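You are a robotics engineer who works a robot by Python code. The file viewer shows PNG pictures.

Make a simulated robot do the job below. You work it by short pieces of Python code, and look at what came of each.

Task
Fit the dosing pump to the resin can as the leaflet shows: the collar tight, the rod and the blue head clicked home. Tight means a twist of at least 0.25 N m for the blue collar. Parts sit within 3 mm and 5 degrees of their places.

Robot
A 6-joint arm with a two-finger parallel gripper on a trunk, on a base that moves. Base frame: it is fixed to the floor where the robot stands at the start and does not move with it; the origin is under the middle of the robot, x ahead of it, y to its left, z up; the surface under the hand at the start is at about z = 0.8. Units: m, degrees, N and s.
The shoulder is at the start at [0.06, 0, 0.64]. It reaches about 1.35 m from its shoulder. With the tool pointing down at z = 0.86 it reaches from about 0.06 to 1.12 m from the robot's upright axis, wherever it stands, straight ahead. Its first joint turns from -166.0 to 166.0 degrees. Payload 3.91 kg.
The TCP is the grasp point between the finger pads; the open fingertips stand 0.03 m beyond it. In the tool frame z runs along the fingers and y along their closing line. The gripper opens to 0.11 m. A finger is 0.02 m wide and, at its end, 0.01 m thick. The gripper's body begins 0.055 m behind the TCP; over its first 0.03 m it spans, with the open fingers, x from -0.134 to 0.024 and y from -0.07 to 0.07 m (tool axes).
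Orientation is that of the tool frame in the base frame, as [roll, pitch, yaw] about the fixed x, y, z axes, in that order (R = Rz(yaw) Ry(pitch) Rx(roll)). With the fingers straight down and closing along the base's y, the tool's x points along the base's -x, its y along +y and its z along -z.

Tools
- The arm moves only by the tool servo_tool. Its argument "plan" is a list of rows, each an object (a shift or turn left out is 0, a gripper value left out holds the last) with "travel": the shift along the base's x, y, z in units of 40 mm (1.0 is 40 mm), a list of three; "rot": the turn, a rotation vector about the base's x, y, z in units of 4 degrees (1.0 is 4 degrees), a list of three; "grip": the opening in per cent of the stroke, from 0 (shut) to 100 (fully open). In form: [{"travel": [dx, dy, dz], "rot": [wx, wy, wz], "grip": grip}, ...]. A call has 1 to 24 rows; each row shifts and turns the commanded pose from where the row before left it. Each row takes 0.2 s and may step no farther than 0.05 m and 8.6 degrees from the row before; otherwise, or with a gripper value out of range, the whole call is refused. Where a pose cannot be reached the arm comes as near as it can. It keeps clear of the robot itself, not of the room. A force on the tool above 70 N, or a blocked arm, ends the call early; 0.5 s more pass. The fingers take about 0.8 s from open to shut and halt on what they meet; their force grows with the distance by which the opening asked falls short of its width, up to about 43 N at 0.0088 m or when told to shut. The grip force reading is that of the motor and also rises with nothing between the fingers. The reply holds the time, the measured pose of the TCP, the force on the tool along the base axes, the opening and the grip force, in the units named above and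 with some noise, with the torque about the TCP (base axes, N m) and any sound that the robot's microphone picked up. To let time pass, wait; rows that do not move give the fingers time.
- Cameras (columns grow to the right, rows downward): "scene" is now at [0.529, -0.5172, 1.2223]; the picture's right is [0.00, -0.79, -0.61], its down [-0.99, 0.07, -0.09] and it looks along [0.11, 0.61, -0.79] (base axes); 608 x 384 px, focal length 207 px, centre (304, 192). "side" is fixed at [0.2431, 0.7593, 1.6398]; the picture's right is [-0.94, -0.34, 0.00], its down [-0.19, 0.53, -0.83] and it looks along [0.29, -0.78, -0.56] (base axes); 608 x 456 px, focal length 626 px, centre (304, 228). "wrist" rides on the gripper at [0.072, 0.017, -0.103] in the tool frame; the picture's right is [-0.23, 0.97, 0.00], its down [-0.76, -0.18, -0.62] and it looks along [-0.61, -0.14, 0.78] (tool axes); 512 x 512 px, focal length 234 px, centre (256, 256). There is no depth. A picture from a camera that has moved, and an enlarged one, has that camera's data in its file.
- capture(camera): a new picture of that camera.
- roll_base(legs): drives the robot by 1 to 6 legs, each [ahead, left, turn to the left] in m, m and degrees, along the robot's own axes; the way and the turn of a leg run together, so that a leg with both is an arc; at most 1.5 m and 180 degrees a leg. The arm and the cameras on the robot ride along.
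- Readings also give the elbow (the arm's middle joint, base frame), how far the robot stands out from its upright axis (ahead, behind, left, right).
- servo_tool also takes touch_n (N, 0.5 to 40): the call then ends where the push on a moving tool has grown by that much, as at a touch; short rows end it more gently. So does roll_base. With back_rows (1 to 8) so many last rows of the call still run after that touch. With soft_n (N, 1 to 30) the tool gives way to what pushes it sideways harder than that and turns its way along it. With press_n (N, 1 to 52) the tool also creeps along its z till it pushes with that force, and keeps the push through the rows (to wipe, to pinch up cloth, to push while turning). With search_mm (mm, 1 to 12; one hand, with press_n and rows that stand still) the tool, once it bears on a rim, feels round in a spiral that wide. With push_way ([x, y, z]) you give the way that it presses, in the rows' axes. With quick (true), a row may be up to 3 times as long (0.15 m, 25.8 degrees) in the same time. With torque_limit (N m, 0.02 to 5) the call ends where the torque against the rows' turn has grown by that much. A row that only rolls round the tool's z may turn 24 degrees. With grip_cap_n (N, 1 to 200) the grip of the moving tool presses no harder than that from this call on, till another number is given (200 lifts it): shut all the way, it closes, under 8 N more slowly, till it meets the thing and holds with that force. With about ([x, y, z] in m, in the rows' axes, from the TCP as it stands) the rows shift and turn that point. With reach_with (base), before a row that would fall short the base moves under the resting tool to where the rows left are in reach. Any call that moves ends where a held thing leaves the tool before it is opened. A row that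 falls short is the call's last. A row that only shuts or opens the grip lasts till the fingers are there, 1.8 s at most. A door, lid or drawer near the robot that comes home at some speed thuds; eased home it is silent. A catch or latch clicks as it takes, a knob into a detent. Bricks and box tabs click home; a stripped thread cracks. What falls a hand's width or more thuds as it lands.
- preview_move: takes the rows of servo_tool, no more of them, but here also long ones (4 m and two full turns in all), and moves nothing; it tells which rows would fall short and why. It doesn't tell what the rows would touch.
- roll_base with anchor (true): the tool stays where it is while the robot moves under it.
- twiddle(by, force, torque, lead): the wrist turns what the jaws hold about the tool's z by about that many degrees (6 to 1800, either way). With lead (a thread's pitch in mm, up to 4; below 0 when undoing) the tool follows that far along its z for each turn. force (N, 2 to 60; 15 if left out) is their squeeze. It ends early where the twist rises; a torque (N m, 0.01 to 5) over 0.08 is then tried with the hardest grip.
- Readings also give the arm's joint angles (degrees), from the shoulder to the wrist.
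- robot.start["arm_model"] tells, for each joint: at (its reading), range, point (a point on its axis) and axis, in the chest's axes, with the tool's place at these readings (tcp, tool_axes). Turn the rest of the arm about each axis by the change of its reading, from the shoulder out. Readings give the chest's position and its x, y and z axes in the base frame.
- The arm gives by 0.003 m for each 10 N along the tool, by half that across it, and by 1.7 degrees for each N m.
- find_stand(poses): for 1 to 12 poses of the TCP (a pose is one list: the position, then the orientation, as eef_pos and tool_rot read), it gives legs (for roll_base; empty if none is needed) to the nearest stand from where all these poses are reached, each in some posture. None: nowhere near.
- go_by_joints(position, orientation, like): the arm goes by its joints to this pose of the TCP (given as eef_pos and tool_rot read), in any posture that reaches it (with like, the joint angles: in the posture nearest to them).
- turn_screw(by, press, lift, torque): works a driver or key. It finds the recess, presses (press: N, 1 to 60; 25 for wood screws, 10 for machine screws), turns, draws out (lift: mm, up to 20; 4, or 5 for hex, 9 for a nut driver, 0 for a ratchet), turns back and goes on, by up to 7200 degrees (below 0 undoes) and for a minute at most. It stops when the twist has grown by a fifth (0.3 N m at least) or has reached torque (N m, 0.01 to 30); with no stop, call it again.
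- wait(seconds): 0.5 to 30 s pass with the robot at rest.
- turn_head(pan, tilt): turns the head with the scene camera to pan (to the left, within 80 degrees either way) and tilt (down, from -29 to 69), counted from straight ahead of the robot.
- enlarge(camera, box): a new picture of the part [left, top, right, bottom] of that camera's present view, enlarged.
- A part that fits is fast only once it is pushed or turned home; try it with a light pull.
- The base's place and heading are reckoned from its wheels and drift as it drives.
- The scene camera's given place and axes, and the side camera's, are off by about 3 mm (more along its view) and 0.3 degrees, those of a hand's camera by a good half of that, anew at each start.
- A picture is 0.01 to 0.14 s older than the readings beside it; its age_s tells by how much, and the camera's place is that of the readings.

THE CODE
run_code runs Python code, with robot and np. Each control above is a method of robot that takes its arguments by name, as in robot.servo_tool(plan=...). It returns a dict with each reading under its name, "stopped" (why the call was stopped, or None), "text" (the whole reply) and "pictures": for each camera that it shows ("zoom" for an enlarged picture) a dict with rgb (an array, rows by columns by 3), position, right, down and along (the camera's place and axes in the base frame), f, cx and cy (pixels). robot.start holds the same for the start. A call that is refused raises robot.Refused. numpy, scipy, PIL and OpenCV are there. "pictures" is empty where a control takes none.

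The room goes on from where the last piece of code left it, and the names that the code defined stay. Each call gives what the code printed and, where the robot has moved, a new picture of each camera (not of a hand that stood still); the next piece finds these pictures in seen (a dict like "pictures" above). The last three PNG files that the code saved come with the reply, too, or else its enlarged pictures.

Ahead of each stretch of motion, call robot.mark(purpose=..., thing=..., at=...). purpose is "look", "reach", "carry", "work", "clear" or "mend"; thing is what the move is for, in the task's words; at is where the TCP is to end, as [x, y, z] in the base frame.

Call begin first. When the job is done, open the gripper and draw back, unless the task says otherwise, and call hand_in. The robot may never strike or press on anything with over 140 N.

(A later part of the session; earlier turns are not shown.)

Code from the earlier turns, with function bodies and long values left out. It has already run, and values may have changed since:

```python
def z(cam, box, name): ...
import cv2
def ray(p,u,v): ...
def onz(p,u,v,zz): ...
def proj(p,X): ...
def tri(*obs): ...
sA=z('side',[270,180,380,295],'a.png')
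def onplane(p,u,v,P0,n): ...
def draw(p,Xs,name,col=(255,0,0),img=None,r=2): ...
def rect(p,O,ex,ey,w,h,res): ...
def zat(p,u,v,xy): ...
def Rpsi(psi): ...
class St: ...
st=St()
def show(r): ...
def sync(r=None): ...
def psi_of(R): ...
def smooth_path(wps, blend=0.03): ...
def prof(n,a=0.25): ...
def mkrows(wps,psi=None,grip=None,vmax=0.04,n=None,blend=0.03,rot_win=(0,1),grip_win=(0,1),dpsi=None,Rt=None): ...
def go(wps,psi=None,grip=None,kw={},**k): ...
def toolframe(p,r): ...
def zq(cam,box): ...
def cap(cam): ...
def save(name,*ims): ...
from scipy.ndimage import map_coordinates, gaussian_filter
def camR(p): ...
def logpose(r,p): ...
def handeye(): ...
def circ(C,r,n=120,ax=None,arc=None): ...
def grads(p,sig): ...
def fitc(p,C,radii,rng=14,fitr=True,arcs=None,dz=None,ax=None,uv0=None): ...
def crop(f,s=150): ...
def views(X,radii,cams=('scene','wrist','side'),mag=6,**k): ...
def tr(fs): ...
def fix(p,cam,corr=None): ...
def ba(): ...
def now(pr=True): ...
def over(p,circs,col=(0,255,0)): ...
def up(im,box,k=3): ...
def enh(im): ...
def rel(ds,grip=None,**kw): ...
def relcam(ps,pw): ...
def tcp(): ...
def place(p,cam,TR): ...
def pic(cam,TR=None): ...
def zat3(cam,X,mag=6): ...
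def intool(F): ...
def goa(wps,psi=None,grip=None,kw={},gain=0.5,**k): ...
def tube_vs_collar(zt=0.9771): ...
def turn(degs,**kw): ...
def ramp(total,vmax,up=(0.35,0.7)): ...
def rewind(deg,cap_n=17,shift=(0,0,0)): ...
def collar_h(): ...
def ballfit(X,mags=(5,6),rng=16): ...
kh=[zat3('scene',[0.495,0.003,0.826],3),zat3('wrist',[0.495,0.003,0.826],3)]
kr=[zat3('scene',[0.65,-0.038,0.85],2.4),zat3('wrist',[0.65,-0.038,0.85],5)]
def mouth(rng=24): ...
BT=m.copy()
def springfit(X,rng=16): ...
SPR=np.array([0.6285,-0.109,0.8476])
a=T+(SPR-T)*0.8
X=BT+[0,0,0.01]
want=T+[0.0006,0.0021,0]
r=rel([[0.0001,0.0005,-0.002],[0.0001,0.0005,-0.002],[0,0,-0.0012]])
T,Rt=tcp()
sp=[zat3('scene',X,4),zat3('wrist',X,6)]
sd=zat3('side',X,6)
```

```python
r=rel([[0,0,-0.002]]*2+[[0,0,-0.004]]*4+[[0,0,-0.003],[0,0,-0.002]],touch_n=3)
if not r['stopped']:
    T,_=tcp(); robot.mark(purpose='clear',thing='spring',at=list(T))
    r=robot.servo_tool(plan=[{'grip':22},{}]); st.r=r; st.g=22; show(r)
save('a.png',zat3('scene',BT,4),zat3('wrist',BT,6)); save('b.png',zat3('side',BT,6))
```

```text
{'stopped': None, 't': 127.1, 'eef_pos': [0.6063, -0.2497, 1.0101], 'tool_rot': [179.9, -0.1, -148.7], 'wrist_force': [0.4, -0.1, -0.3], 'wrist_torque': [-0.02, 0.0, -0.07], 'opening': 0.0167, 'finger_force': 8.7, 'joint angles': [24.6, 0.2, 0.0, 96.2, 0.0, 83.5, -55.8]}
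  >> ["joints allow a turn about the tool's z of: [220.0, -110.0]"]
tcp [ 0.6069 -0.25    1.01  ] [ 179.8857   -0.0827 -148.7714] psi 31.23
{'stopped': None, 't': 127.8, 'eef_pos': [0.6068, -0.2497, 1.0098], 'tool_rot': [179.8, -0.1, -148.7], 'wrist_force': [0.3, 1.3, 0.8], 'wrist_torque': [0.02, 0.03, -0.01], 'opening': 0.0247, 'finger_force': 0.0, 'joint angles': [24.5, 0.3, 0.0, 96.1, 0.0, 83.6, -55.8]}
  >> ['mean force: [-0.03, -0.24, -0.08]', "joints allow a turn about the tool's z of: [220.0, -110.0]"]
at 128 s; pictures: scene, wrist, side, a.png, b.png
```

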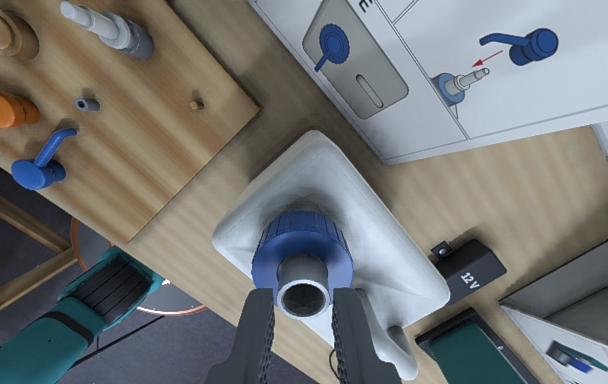

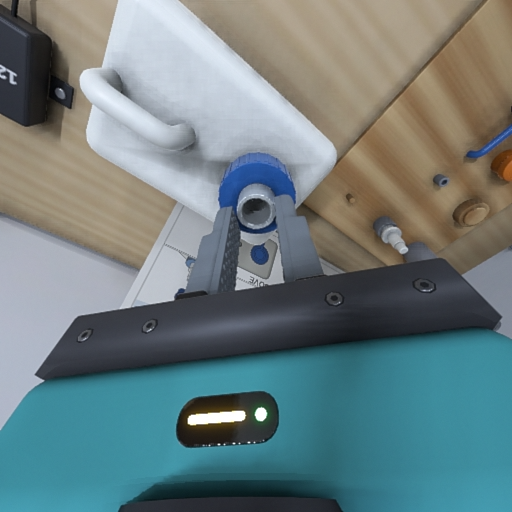

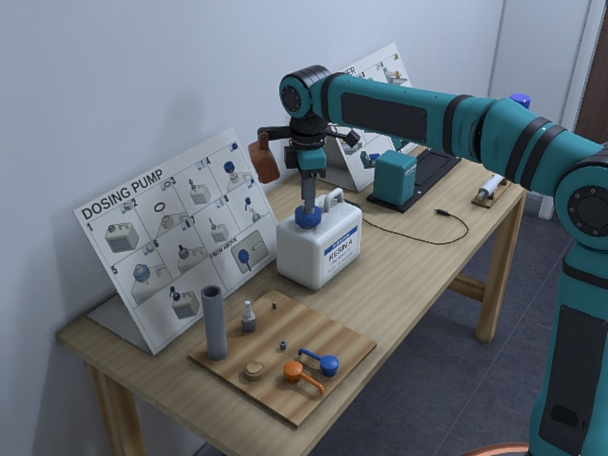

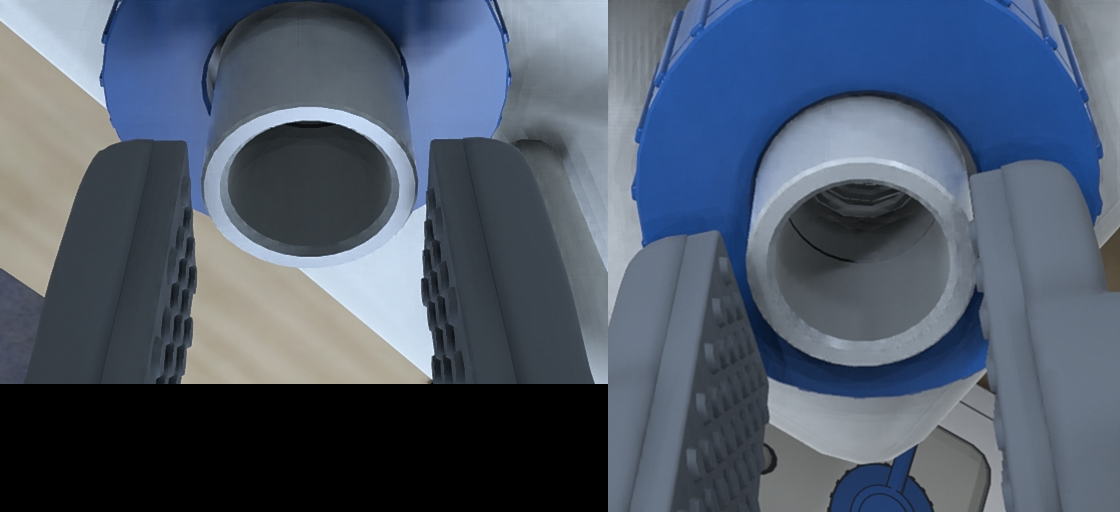

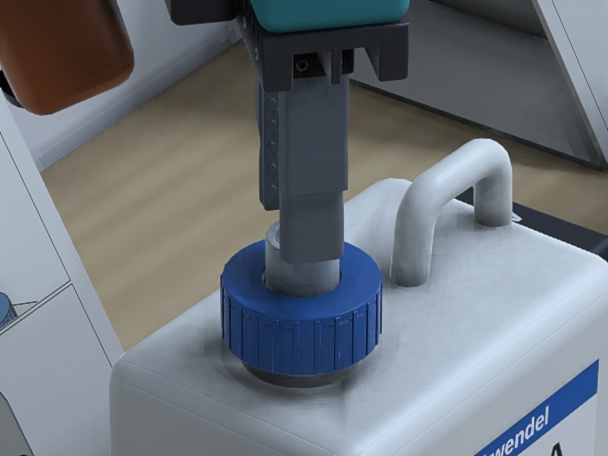

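```python
print(tri((kr[0],528,354),(kr[1],784-608,384)))
m,mT=mouth(14); BT=(BT+m)/2
ROD=np.array([0.6503,-0.0378,0.8758])
robot.mark(purpose='reach',thing='rod',at=[ROD[0],ROD[1],0.873])
T,_=tcp()
r=goa([[T[0],T[1],1.04],[ROD[0],ROD[1]-0.001,1.035],[ROD[0],ROD[1]-0.001,0.915]],26,28,vmax=0.032,blend=0.04,rot_win=(0.1,0.6),grip_win=(0.1,0.6))
def rodfit(X,rng=20):
    F=[fitc(zat3('scene',X,5),X,[0.0048],rng=rng),fitc(zat3('wrist',X,6),X,[0.0048],rng=rng)]
    save('a.png',*[f['im'] for f in F]); return intool(F)
rodfit(ROD,30)
```

```text
(array([ 0.6507, -0.0379,  0.8757]), array([0.0001, 0.0001]))
world [ 0.6069 -0.2503  0.9764] tool [ 0.0005 -0.0001  0.0332] res [0.0001 0.0001] [array([0.0125, 0.0096]), array([0.0125, 0.0096])]
14 rows; cmd [ 0.6503 -0.0388  0.915 ]
{'stopped': None, 't': 131.1, 'eef_pos': [0.6482, -0.0363, 0.9158], 'tool_rot': [180.0, 0.2, -154.0], 'wrist_force': [0.0, -0.6, -0.2], 'wrist_torque': [0.04, -0.02, 0.0], 'opening': 0.0308, 'finger_force': 0.0, 'joint angles': [3.5, 0.2, 0.0, 106.1, 0.1, 73.3, -29.6]}
  >> ["joints allow a turn about the tool's z of: [200.0, -140.0]"]
tcp [ 0.6496 -0.0365  0.9152] [ 179.9179    0.2035 -154.023 ] psi 25.98
world [ 0.6496 -0.0377  0.8754] tool [ 0.0007 -0.0012  0.0399] res [0.0001 0.0001] [array([0.0046]), array([0.0051])]
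at 131 s; pictures: scene, wrist, side, a.png
```

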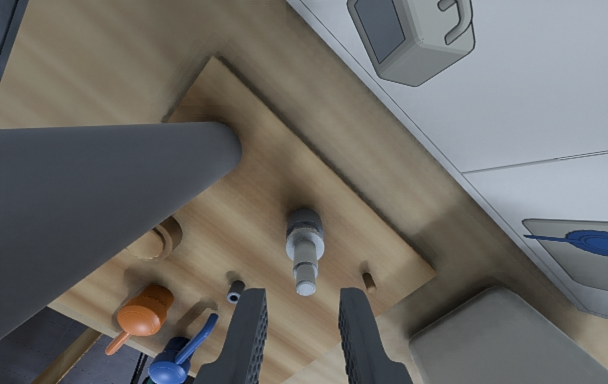

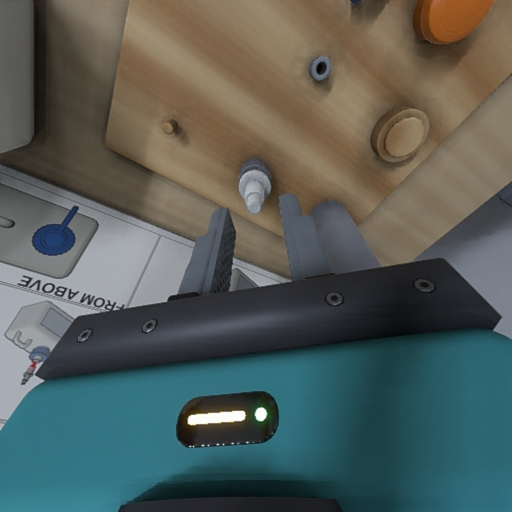

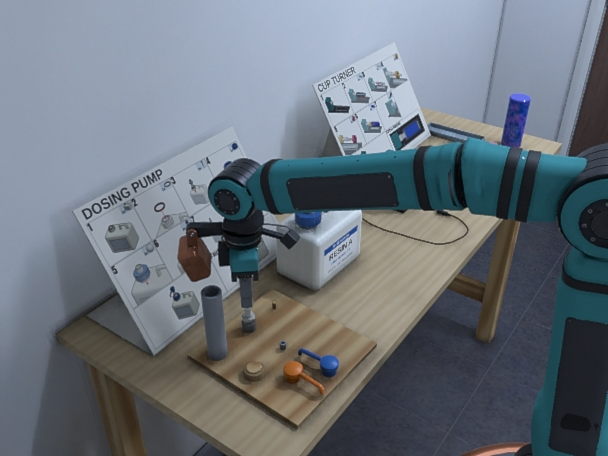

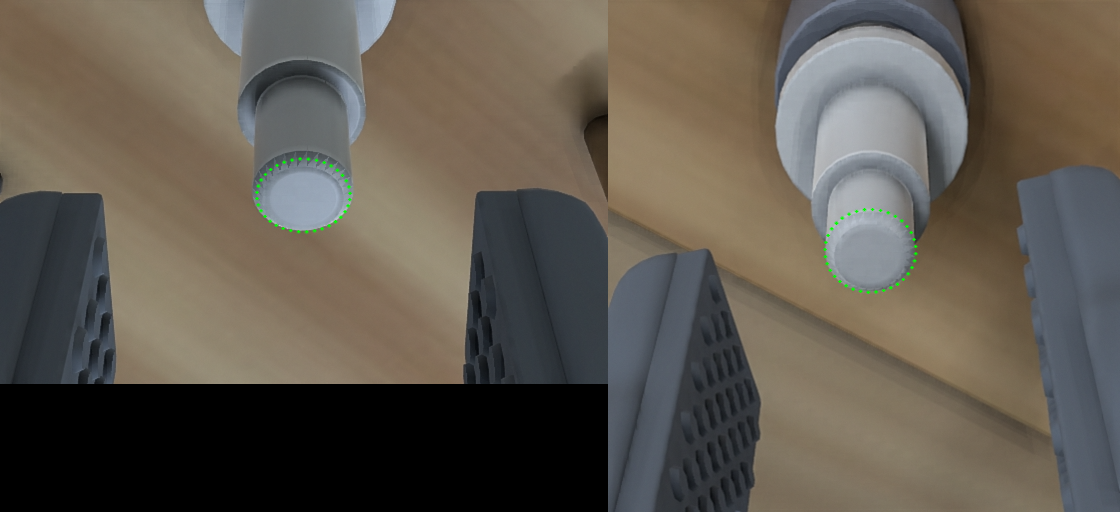

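```python
r=goa([[0.6497,-0.0372,0.895],[0.6497,-0.0372,0.8738]],26,23,vmax=0.011,blend=0.005,gain=0.3)
FL=np.array([0.650,-0.0378,0.842])
def flangefit(X,rng=16):
    F=[fitc(zat3('scene',X,4),X,[0.012],rng=rng),fitc(zat3('wrist',X,6),X,[0.012],rng=rng)]
    save('a.png',*[f['im'] for f in F]); return intool(F)
flangefit(FL)
```

```text
5 rows; cmd [ 0.6497 -0.0372  0.8738]
{'stopped': None, 't': 132.9, 'eef_pos': [0.6495, -0.0368, 0.8741], 'tool_rot': [-179.7, -0.2, -153.9], 'wrist_force': [0.0, -0.2, -0.5], 'wrist_torque': [0.03, 0.03, -0.02], 'opening': 0.0246, 'finger_force': 0.1, 'joint angles': [3.6, 1.3, 0.0, 109.4, -0.3, 69.1, -29.5]}
  >> ["joints allow a turn about the tool's z of: [200.0, -140.0]"]
tcp [ 0.6495 -0.0378  0.874 ] [-179.9164   -0.1183 -154.054 ] psi 25.95
world [ 0.6484 -0.0377  0.841 ] tool [0.0009 0.0007 0.033 ] res [0. 0.] [array([0.0124]), array([0.0122])]
at 133 s; pictures: scene, wrist, side, a.png
```

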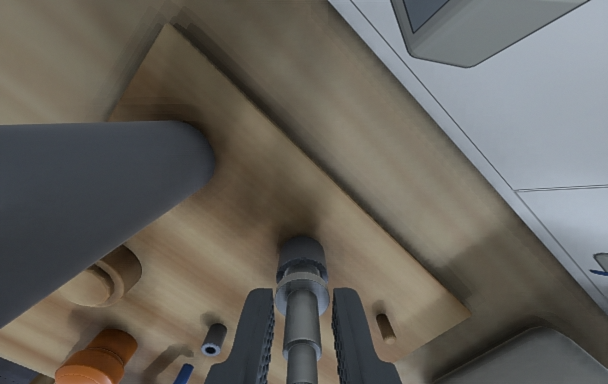

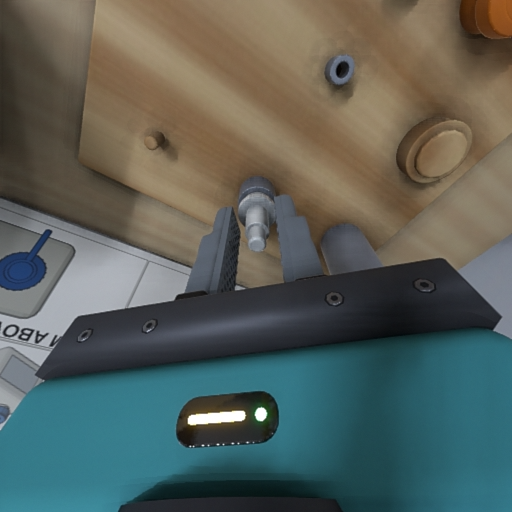

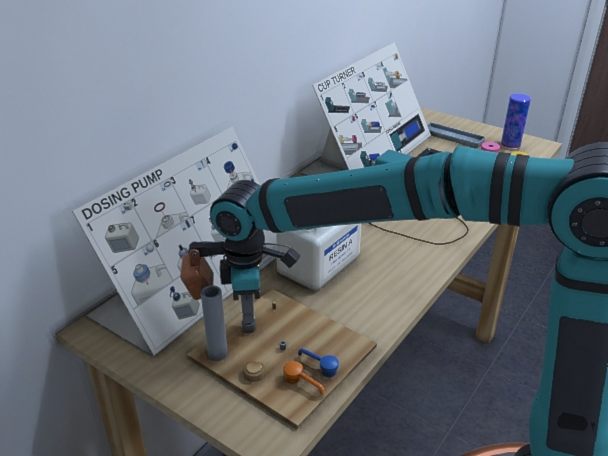

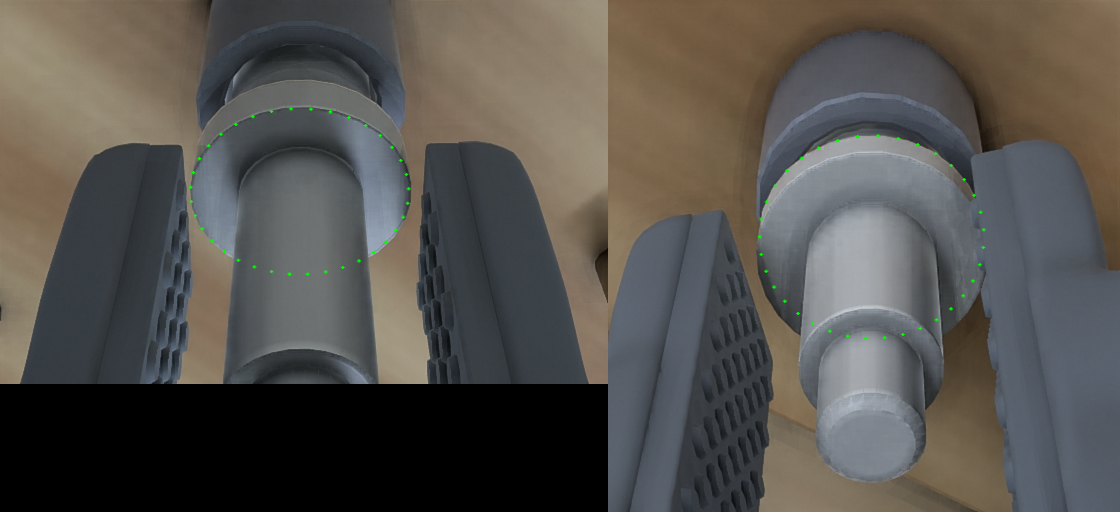

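```python
r=robot.servo_tool(plan=[{'grip':0}],grip_cap_n=30); st.r=r; st.g=0; show(r); T,Rt=now()
assert 0.010<r['opening']<0.016
robot.mark(purpose='carry',thing='rod',at=[BT[0],BT[1],1.013])
r=goa([[T[0],T[1],1.08],[BT[0],BT[1],1.08],[BT[0],BT[1],1.049]],31,vmax=0.03,blend=0.05,rot_win=(0.4,0.9))
T,Rt=tcp(); X=BT+[0,0,0.012]
sp=[zat3('scene',X,4),zat3('wrist',X,6)]; save('b.png',*sp); sd=zat3('side',X,6); save('c.png',up(sd['rgb'],(204,108,404,328),3))
```

```text
{'stopped': None, 't': 134.1, 'eef_pos': [0.6492, -0.0382, 0.8756], 'tool_rot': [-179.7, 0.0, -153.9], 'wrist_force': [-0.8, 0.4, 0.1], 'wrist_torque': [0.01, -0.02, -0.01], 'opening': 0.0126, 'finger_force': 25.4, 'joint angles': [3.6, 1.2, 0.0, 109.5, -0.2, 69.1, -29.5]}
  >> ['mean force: [0.0, -0.25, 0.53]', "joints allow a turn about the tool's z of: [200.0, -140.0]"]
tcp [ 0.6492 -0.0379  0.8744] [-179.8808    0.0535 -154.0606] psi 25.94
18 rows; cmd [ 0.6064 -0.2502  1.049 ]
{'stopped': None, 't': 138.2, 'eef_pos': [0.6065, -0.2518, 1.0492], 'tool_rot': [-179.8, -0.3, -149.0], 'wrist_force': [0.0, -1.0, -0.7], 'wrist_torque': [0.01, 0.01, -0.01], 'opening': 0.0126, 'finger_force': 25.0, 'joint angles': [24.6, 0.3, 0.0, 92.1, -0.2, 87.5, -55.6]}
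  >> ["joints allow a turn about the tool's z of: [220.0, -110.0]"]
tcp [ 0.6064 -0.2513  1.0481] [-179.997    -0.2263 -149.0706] psi 30.93
at 138 s; pictures: scene, wrist, side, b.png, c.png
```

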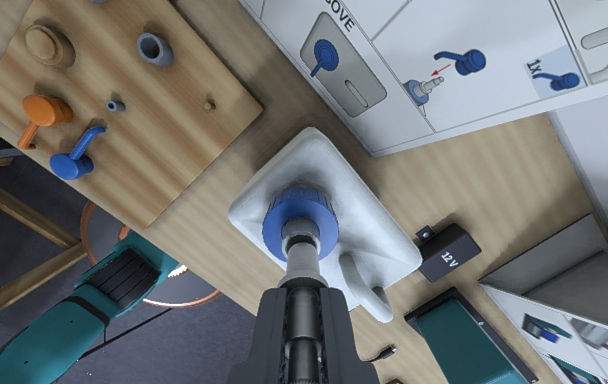

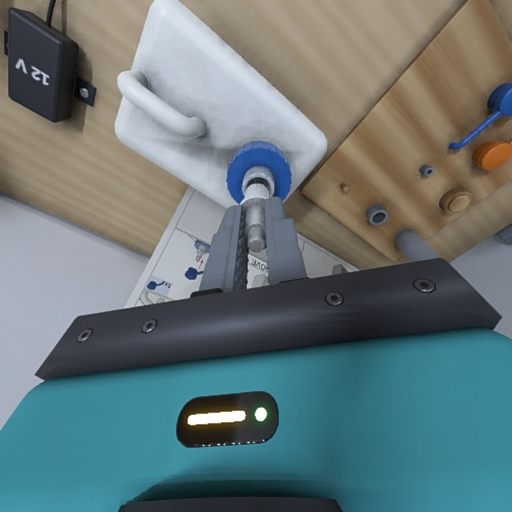

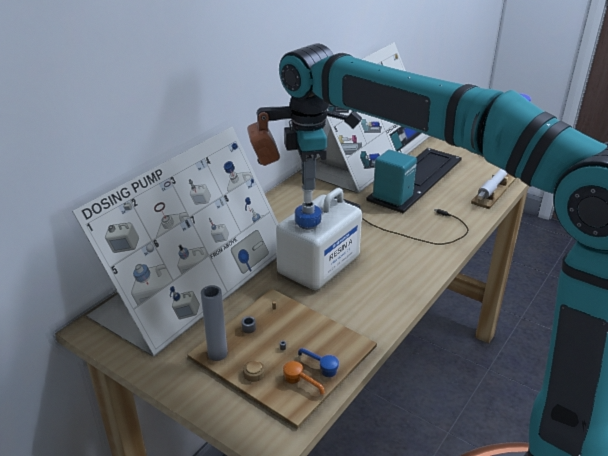

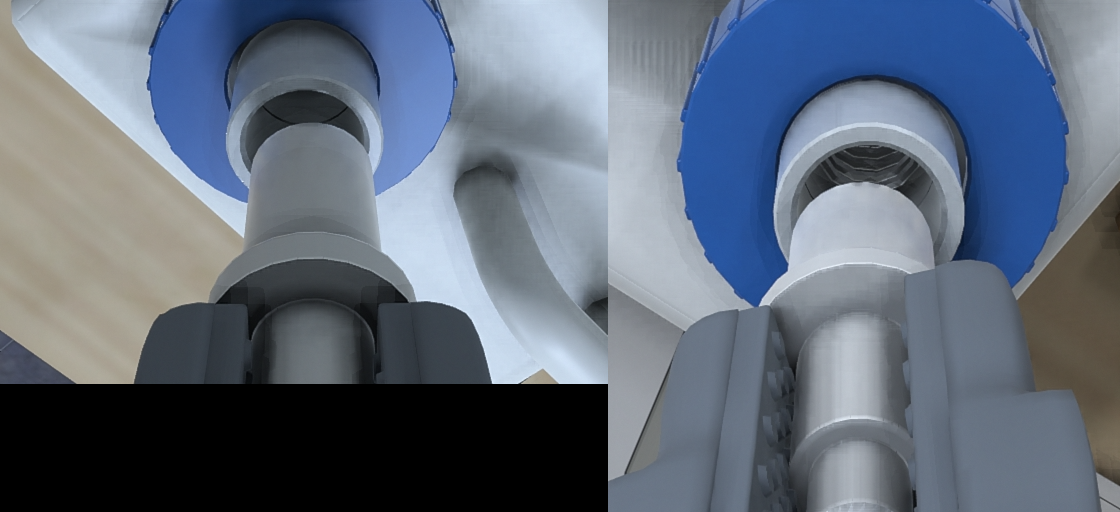

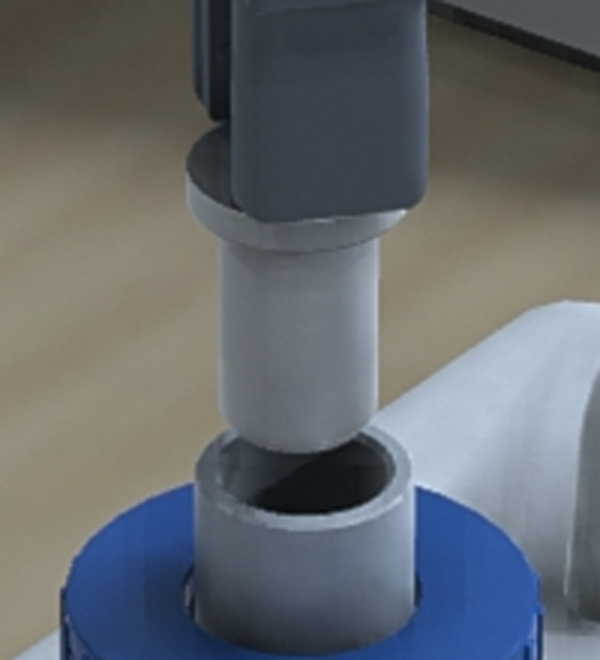

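```python
want=T+[-0.0009,0.0007,0]
r=rel([[-0.0006,0.0,-0.002],[-0.0006,0.0001,-0.002],[0,0,-0.0015]])
T,Rt=tcp(); print('left',want-T)
sp=[zat3('scene',X,4),zat3('wrist',X,6)]; save('b.png',*sp); sd=zat3('side',X,6); save('c.png',up(sd['rgb'],(204,108,404,328),3))
```

```text
{'stopped': None, 't': 139.2, 'eef_pos': [0.6066, -0.2508, 1.0436], 'tool_rot': [-179.9, -0.3, -149.0], 'wrist_force': [-0.4, -0.5, 0.6], 'wrist_torque': [0.0, -0.05, -0.01], 'opening': 0.0126, 'finger_force': 25.5, 'joint angles': [24.7, 0.2, 0.0, 92.8, -0.2, 86.9, -55.7]}
  >> ["joints allow a turn about the tool's z of: [220.0, -110.0]"]
tcp [ 0.6058 -0.251   1.0424] [ 179.9949   -0.2118 -149.0388] psi 30.96
left [-0.0003  0.0004  0.0057]
at 139 s; pictures: scene, wrist, side, b.png, c.png
```

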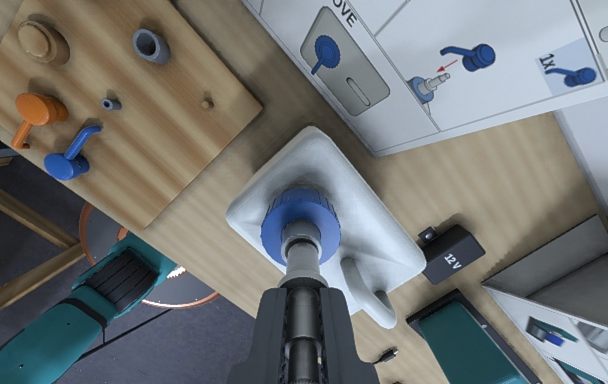

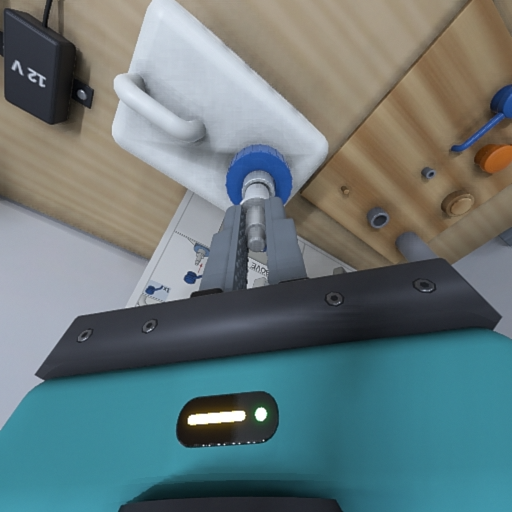

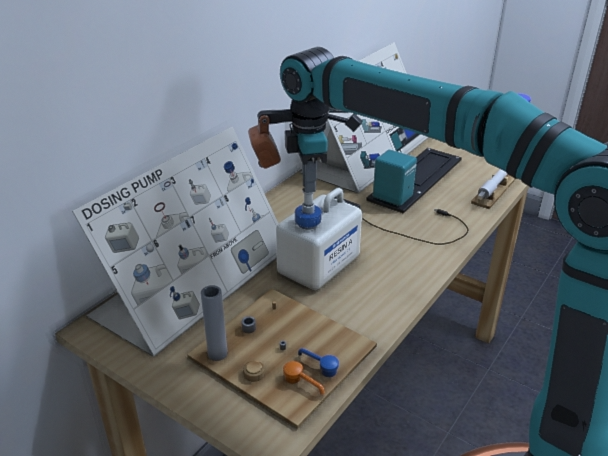

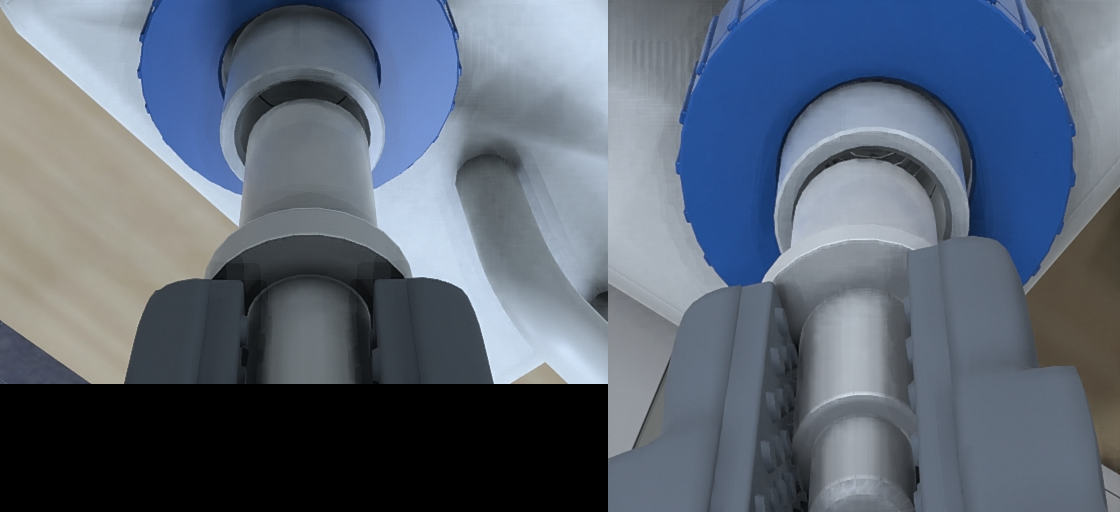

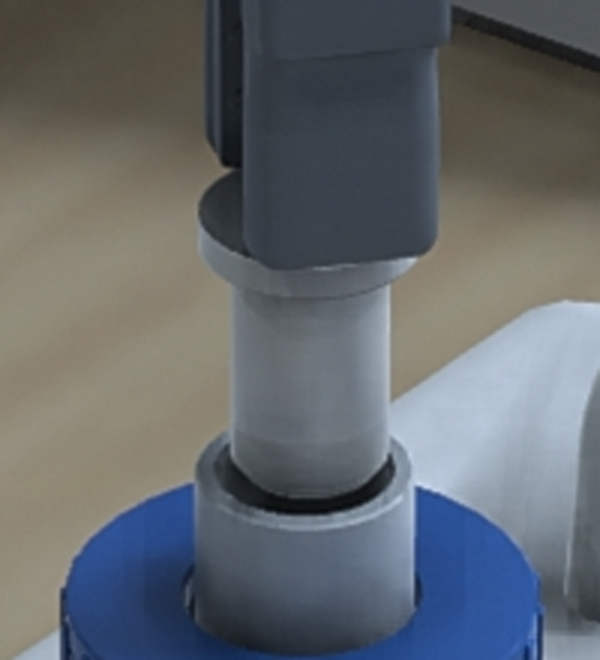

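```python
r=rel([[0.0002,0.0009,0],[0,0,-0.001],[0,0,-0.0015],[0,0,-0.002]]+[[0,0,-0.003]]*6+[[0,0,-0.0015]]*8,touch_n=6)
sp=[zat3('scene',X,4),zat3('wrist',X,6)]; save('b.png',*sp); sd=zat3('side',X,6); save('c.png',up(sd['rgb'],(204,108,404,328),3))
```

```text
{'stopped': "stopped in row 17: the force on the tool changed by as much as was asked; the commanded pose now lies on the row's line, as far along as the tool got", 't': 143.2, 'eef_pos': [0.6049, -0.2511, 1.0144], 'tool_rot': [180.0, 0.1, -148.9], 'wrist_force': [-2.3, -1.0, -1.9], 'wrist_torque': [-0.04, 0.17, -0.01], 'opening': 0.0126, 'finger_force': 25.8, 'joint angles': [24.7, 0.1, 0.0, 95.9, 0.0, 83.8, -55.7]}
  >> ["joints allow a turn about the tool's z of: [220.0, -110.0]", 'heard: snap', "stopped in row 17: the force on the tool changed by as much as was asked; the commanded pose now lies on the row's line, as far along as the tool got"]
tcp [ 0.6052 -0.2515  1.0135] [ 179.9118   -0.041  -149.0619] psi 30.94
at 143 s; pictures: scene, wrist, side, b.png, c.png
```

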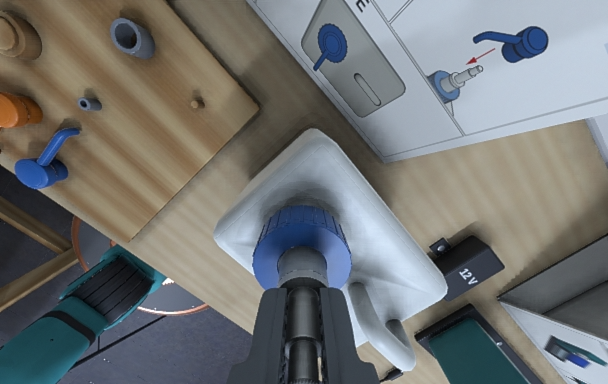

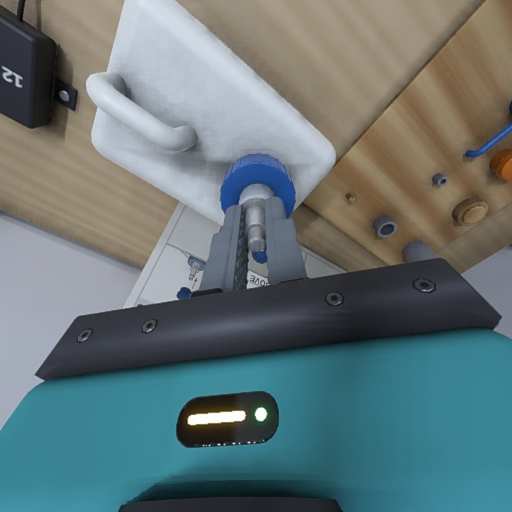

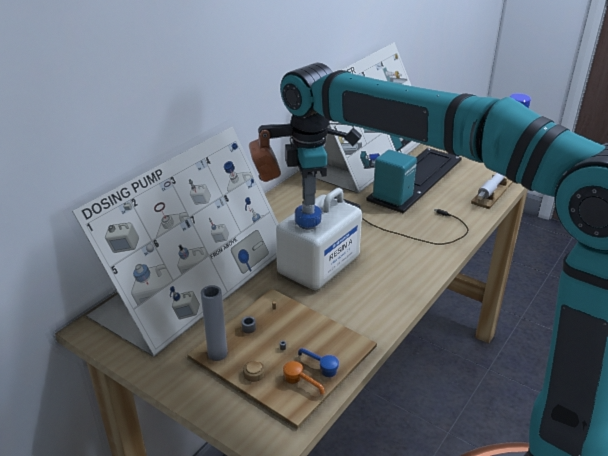

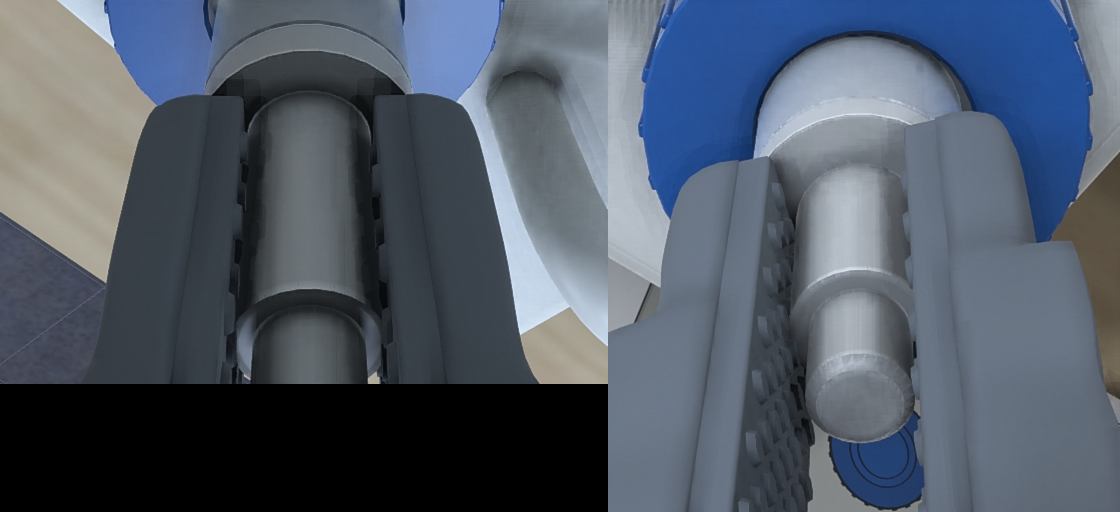

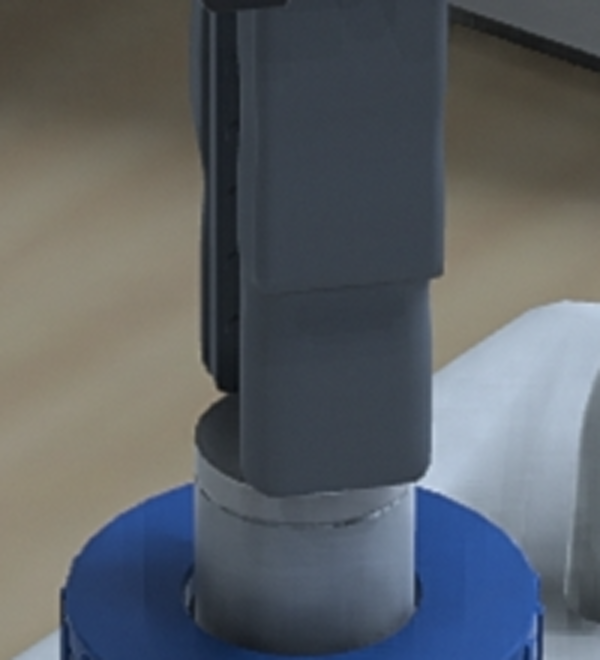

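```python
robot.mark(purpose='work',thing='rod',at=[BT[0],BT[1],1.013])
r=rel([[0,0,-0.002],[0,0,-0.002],[0,0,0],[0,0,0]])
r=rel([[0,0,0.002],[0,0,0.002],[0,0,0.001],[0,0,0],[0,0,0]])
sd=zat3('side',X,6); save('c.png',up(sd['rgb'],(204,108,404,328),3))
```

```text
{'stopped': None, 't': 144.0, 'eef_pos': [0.6048, -0.251, 1.0144], 'tool_rot': [-179.8, 0.1, -149.1], 'wrist_force': [0.0, -0.1, 7.8], 'wrist_torque': [-0.04, 0.1, 0.02], 'opening': 0.0126, 'finger_force': 26.0, 'joint angles': [24.6, 0.1, 0.0, 95.9, 0.0, 83.7, -55.7]}
  >> ['mean force: [-0.08, -2.23, 6.12]', "joints allow a turn about the tool's z of: [220.0, -110.0]"]
tcp [ 0.6051 -0.2514  1.0135] [-179.9638    0.0174 -149.0575] psi 30.94
{'stopped': None, 't': 145.1, 'eef_pos': [0.6049, -0.2511, 1.0144], 'tool_rot': [-180.0, 0.0, -149.0], 'wrist_force': [-1.9, -0.4, -5.1], 'wrist_torque': [-0.01, 0.1, 0.0], 'opening': 0.0126, 'finger_force': 26.1, 'joint angles': [24.7, 0.1, 0.0, 95.9, 0.0, 83.8, -55.7]}
  >> ['mean force: [-1.93, -0.4, -3.84]', "joints allow a turn about the tool's z of: [220.0, -110.0]"]
tcp [ 0.6053 -0.2514  1.0135] [ 179.8995   -0.0399 -149.0528] psi 30.95
at 145 s; pictures: scene, wrist, side, c.png
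```

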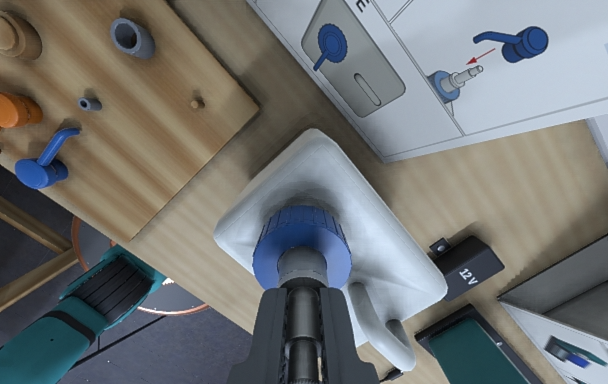

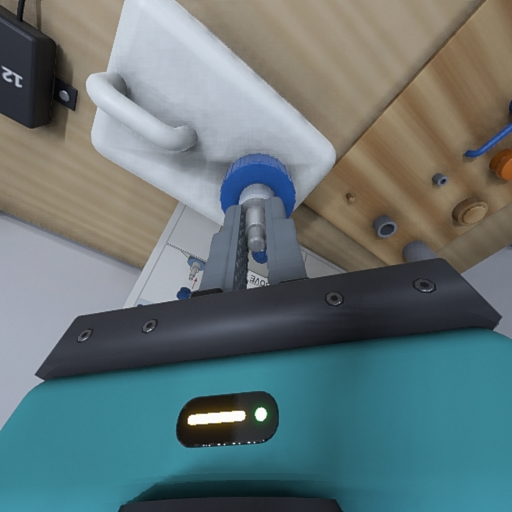

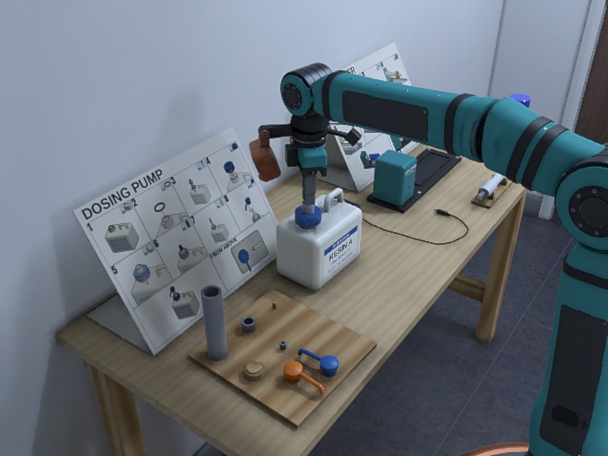

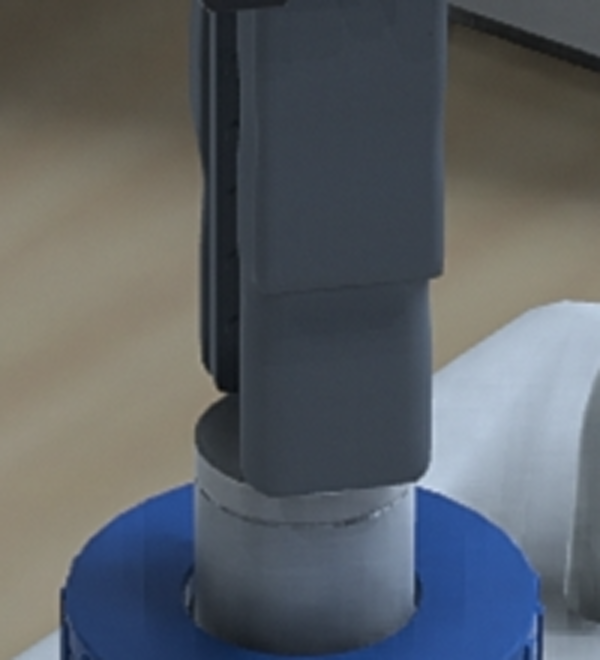

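```python
def edge_line(p,uv0,uv1,zz,w=6,n=60):
    G=grads(p,1.2); uv0,uv1=np.array(uv0,float),np.array(uv1,float); d=(uv1-uv0)/np.linalg.norm(uv1-uv0); nn=np.array([-d[1],d[0]]); pts=[]
    s=np.arange(-w,w+.01,0.1)
    for t in np.linspace(0,1,n):
        q=uv0+(uv1-uv0)*t+s[:,None]*nn; co=[q[:,1]-.5,q[:,0]-.5]
        g=np.linalg.norm(np.stack([map_coordinates(G[0][...,k],co,order=3)*nn[0]+map_coordinates(G[1][...,k],co,order=3)*nn[1] for k in range(3)],1),axis=1)
        pts.append(q[np.argmax(g)])
    pts=np.array(pts); vx,vy,x0,y0=cv2.fitLine(pts.astype(np.float32),cv2.DIST_HUBER,0.5,0.01,0.01).ravel()
    v=np.array([vx,vy]); c=np.array([x0,y0]); a=c+v*((uv0-c)@v); b=c+v*((uv1-c)@v)
    A,Bq=onz(p,*a,zz),onz(p,*b,zz)
    return np.degrees(np.arctan2(*(Bq-A)[1::-1])),A,Bq,np.std((pts-c)@[-vy,vx])
pw=pic('wrist'); ps=pic('scene')
print('wrist label-side edge',edge_line(pw,(322,140),(200,22),0.92,w=8))
print('scene back edge',edge_line(ps,(335,141),(440,272),0.92,w=8))
print('side label top',edge_line(fix(sA,'side'),(306,278),(432,178.5),0.899,w=3))
print('side bottom',edge_line(fix(sA,'side'),(290,427),(432,303),0.80,w=6))
print('spout scene',edge_line(kh[0],(250,171),(440,148),0.827),edge_line(kh[0],(240,221),(440,195),0.827))
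print('spout wrist',edge_line(kh[1],(300,248),(125,306),0.827),edge_line(kh[1],(305,290),(125,344),0.827))
print('spout pts',tri((kh[0],228,196),(kh[1],317,265)),tri((kh[0],462,167),(kh[1],104,329)))
print('cap',tri((kh[0],122,235),(kh[1],425,240)))
print('can from above',edge_line(pic('side'),(322,286),(358,255),0.80,w=3,n=20))
```

```text
wrist label-side edge (np.float64(-107.96822099821746), array([ 0.5573, -0.2114,  0.92  ]), array([ 0.5242, -0.3133,  0.92  ]), np.float64(0.2047738754545129))
scene back edge (np.float64(-107.72724188008716), array([ 0.671 , -0.2353,  0.92  ]), array([ 0.6298, -0.3643,  0.92  ]), np.float64(1.288201660887034))
side label top (np.float64(-107.31254318756747), array([ 0.5556, -0.2125,  0.899 ]), array([ 0.5213, -0.3225,  0.899 ]), np.float64(0.051902520662316376))
side bottom (np.float64(-107.31050195621692), array([ 0.5634, -0.2129,  0.8   ]), array([ 0.5225, -0.3441,  0.8   ]), np.float64(0.5161843620653063))
spout scene (np.float64(-13.335044495660071), array([0.4899, 0.0122, 0.827 ]), array([0.5253, 0.0038, 0.827 ]), np.float64(0.652162043954812)) (np.float64(-13.125236157215724), array([0.4809, 0.0031, 0.827 ]), array([ 0.5196, -0.006 ,  0.827 ]), np.float64(0.8634699959428168))
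spout wrist (np.float64(-16.31424231301293), array([0.4873, 0.0058, 0.827 ]), array([ 0.5222, -0.0044,  0.827 ]), np.float64(0.5590276415456857)) (np.float64(-16.685935157004067), array([0.489 , 0.0149, 0.827 ]), array([0.5259, 0.0038, 0.827 ]), np.float64(0.05902750221458696))
spout pts (array([0.4859, 0.0103, 0.8294]), array([0.0002, 0.0002])) (array([ 0.5277, -0.0018,  0.8274]), array([0.0007, 0.0007]))
cap (array([0.4697, 0.0138, 0.8354]), array([0.0007, 0.0007]))
can from above (np.float64(-107.71511643722191), array([ 0.564 , -0.2184,  0.8   ]), array([ 0.5222, -0.3495,  0.8   ]), np.float64(0.11401424317353123))
at 145 s; pictures: none, as the robot has not moved
```

```python
print('orange spout',onz(kh[1],889-608,472,0.829),onz(kh[1],1075-608,420,0.827))
robot.mark(purpose='clear',thing='rod',at=[BT[0],BT[1],1.07])
r=robot.servo_tool(plan=[{'grip':28}]); st.r=r; st.g=28
HD=np.array([0.470,0.014,0.834])
robot.mark(purpose='reach',thing='blue head',at=[HD[0],HD[1],0.846])
T,_=tcp()
r=goa([[T[0],T[1],1.085],[HD[0],HD[1],1.02],[HD[0],HD[1],0.878]],164,43,n=24,blend=0.04,rot_win=(0.08,0.97),grip_win=(0.15,0.6))
hp=[zat3('scene',HD+[0.01,0,-0.005],3),zat3('wrist',HD+[0.02,-0.005,-0.005],3.5)]; save('b.png',*hp)
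def headfit(X,rng=20):
    F=[fitc(zat3('scene',X,3),X,[0.0125,0.0165],dz=[0,-0.002],rng=rng),fitc(zat3('wrist',X,5),X,[0.0125,0.0165],dz=[0,-0.002],rng=rng)]
    save('a.png',*[f['im'] for f in F]); return intool(F)
headfit(HD)
```

```text
orange spout [0.5081 0.0557 0.829 ] [0.4663 0.0688 0.827 ]
24 rows; cmd [0.47  0.014 0.878]
{'stopped': None, 't': 152.6, 'eef_pos': [0.4713, 0.0157, 0.8802], 'tool_rot': [-179.8, 0.4, -16.0], 'wrist_force': [-0.7, 0.1, -0.3], 'wrist_torque': [0.02, 0.02, 0.01], 'opening': 0.0478, 'finger_force': 0.1, 'joint angles': [-2.0, -16.4, 0.0, 125.4, 0.3, 71.2, -162.1]}
  >> ["joints allow a turn about the tool's z of: [330.0, -10.0]"]
tcp [0.4708 0.0161 0.8807] [-179.906     0.408   -16.0971] psi 163.9
world [0.4722 0.015  0.8358] tool [0.002  0.0007 0.0449] res [0.0004 0.0004] [array([0.0131, 0.017 ]), array([0.0133, 0.0172])]
at 153 s; pictures: scene, wrist, side, b.png, a.png
```

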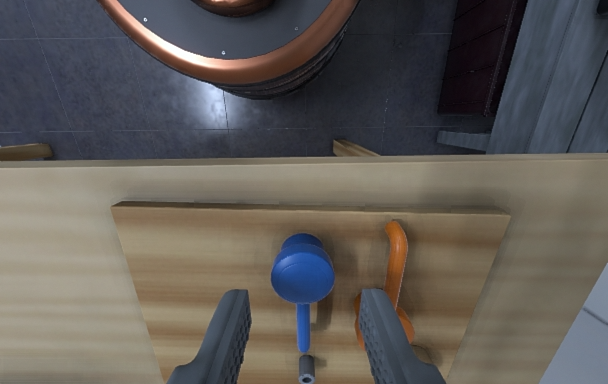

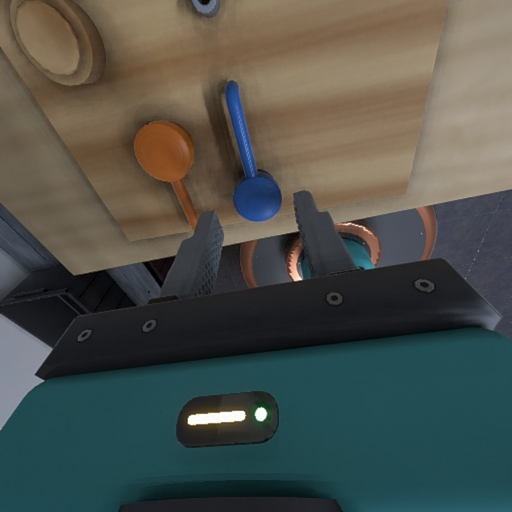

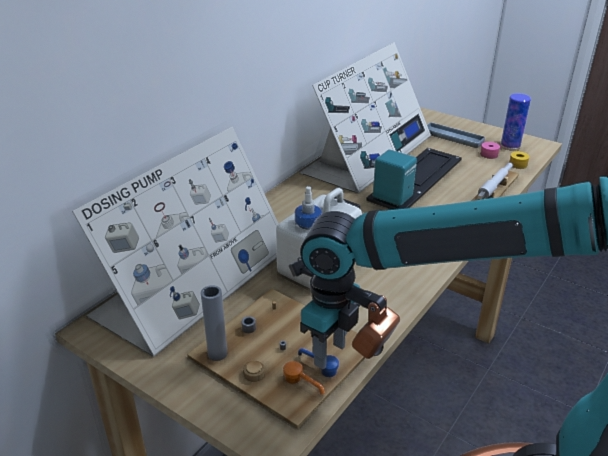

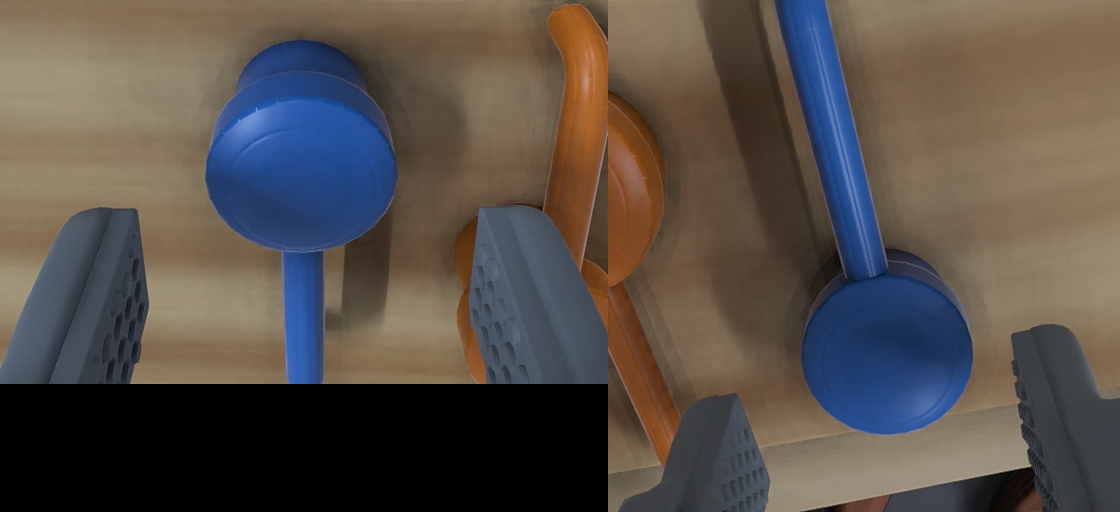

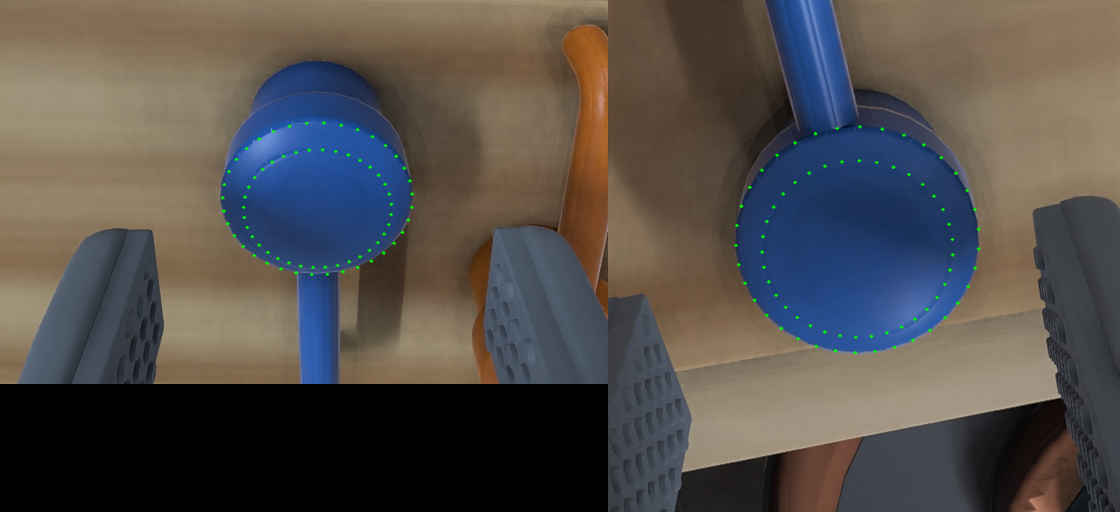

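```python
HD=np.array([0.4722,0.015,0.8358])
RT=np.array([BT[0],BT[1],1.015]); rodside=zat3('side',RT-[0,0,0.015],6); save('b.png',rodside)
r=goa([[0.4719,0.0153,0.865],[0.4719,0.0153,0.8475]],164,vmax=0.009,blend=0.005,gain=0.6)
def headfit(X,rng=20):
    F=[fitc(zat3('scene',X,2.6),X,[0.0132,0.0171],dz=[0,-0.002],rng=rng,fitr=False),fitc(zat3('wrist',X,5),X,[0.0132,0.0171],dz=[0,-0.002],rng=rng,fitr=False)]
    save('a.png',*[f['im'] for f in F]); return intool(F)
headfit(HD)
```

```text
5 rows; cmd [0.4719 0.0153 0.8475]
{'stopped': None, 't': 154.6, 'eef_pos': [0.4719, 0.0162, 0.8463], 'tool_rot': [-179.8, -0.1, -15.9], 'wrist_force': [0.7, 0.2, -0.6], 'wrist_torque': [0.03, 0.01, 0.01], 'opening': 0.0478, 'finger_force': 0.0, 'joint angles': [-2.0, -15.3, 0.0, 128.3, 0.2, 66.8, -162.0]}
  >> ["joints allow a turn about the tool's z of: [330.0, -10.0]"]
tcp [0.4728 0.0162 0.8463] [-179.9807   -0.058   -16.0058] psi 163.99
world [0.4728 0.0153 0.836 ] tool [0.0002 0.0008 0.0104] res [0.0005 0.0005] [array([0.0132, 0.0171]), array([0.0132, 0.0171])]
at 155 s; pictures: scene, wrist, side, b.png, a.png
```

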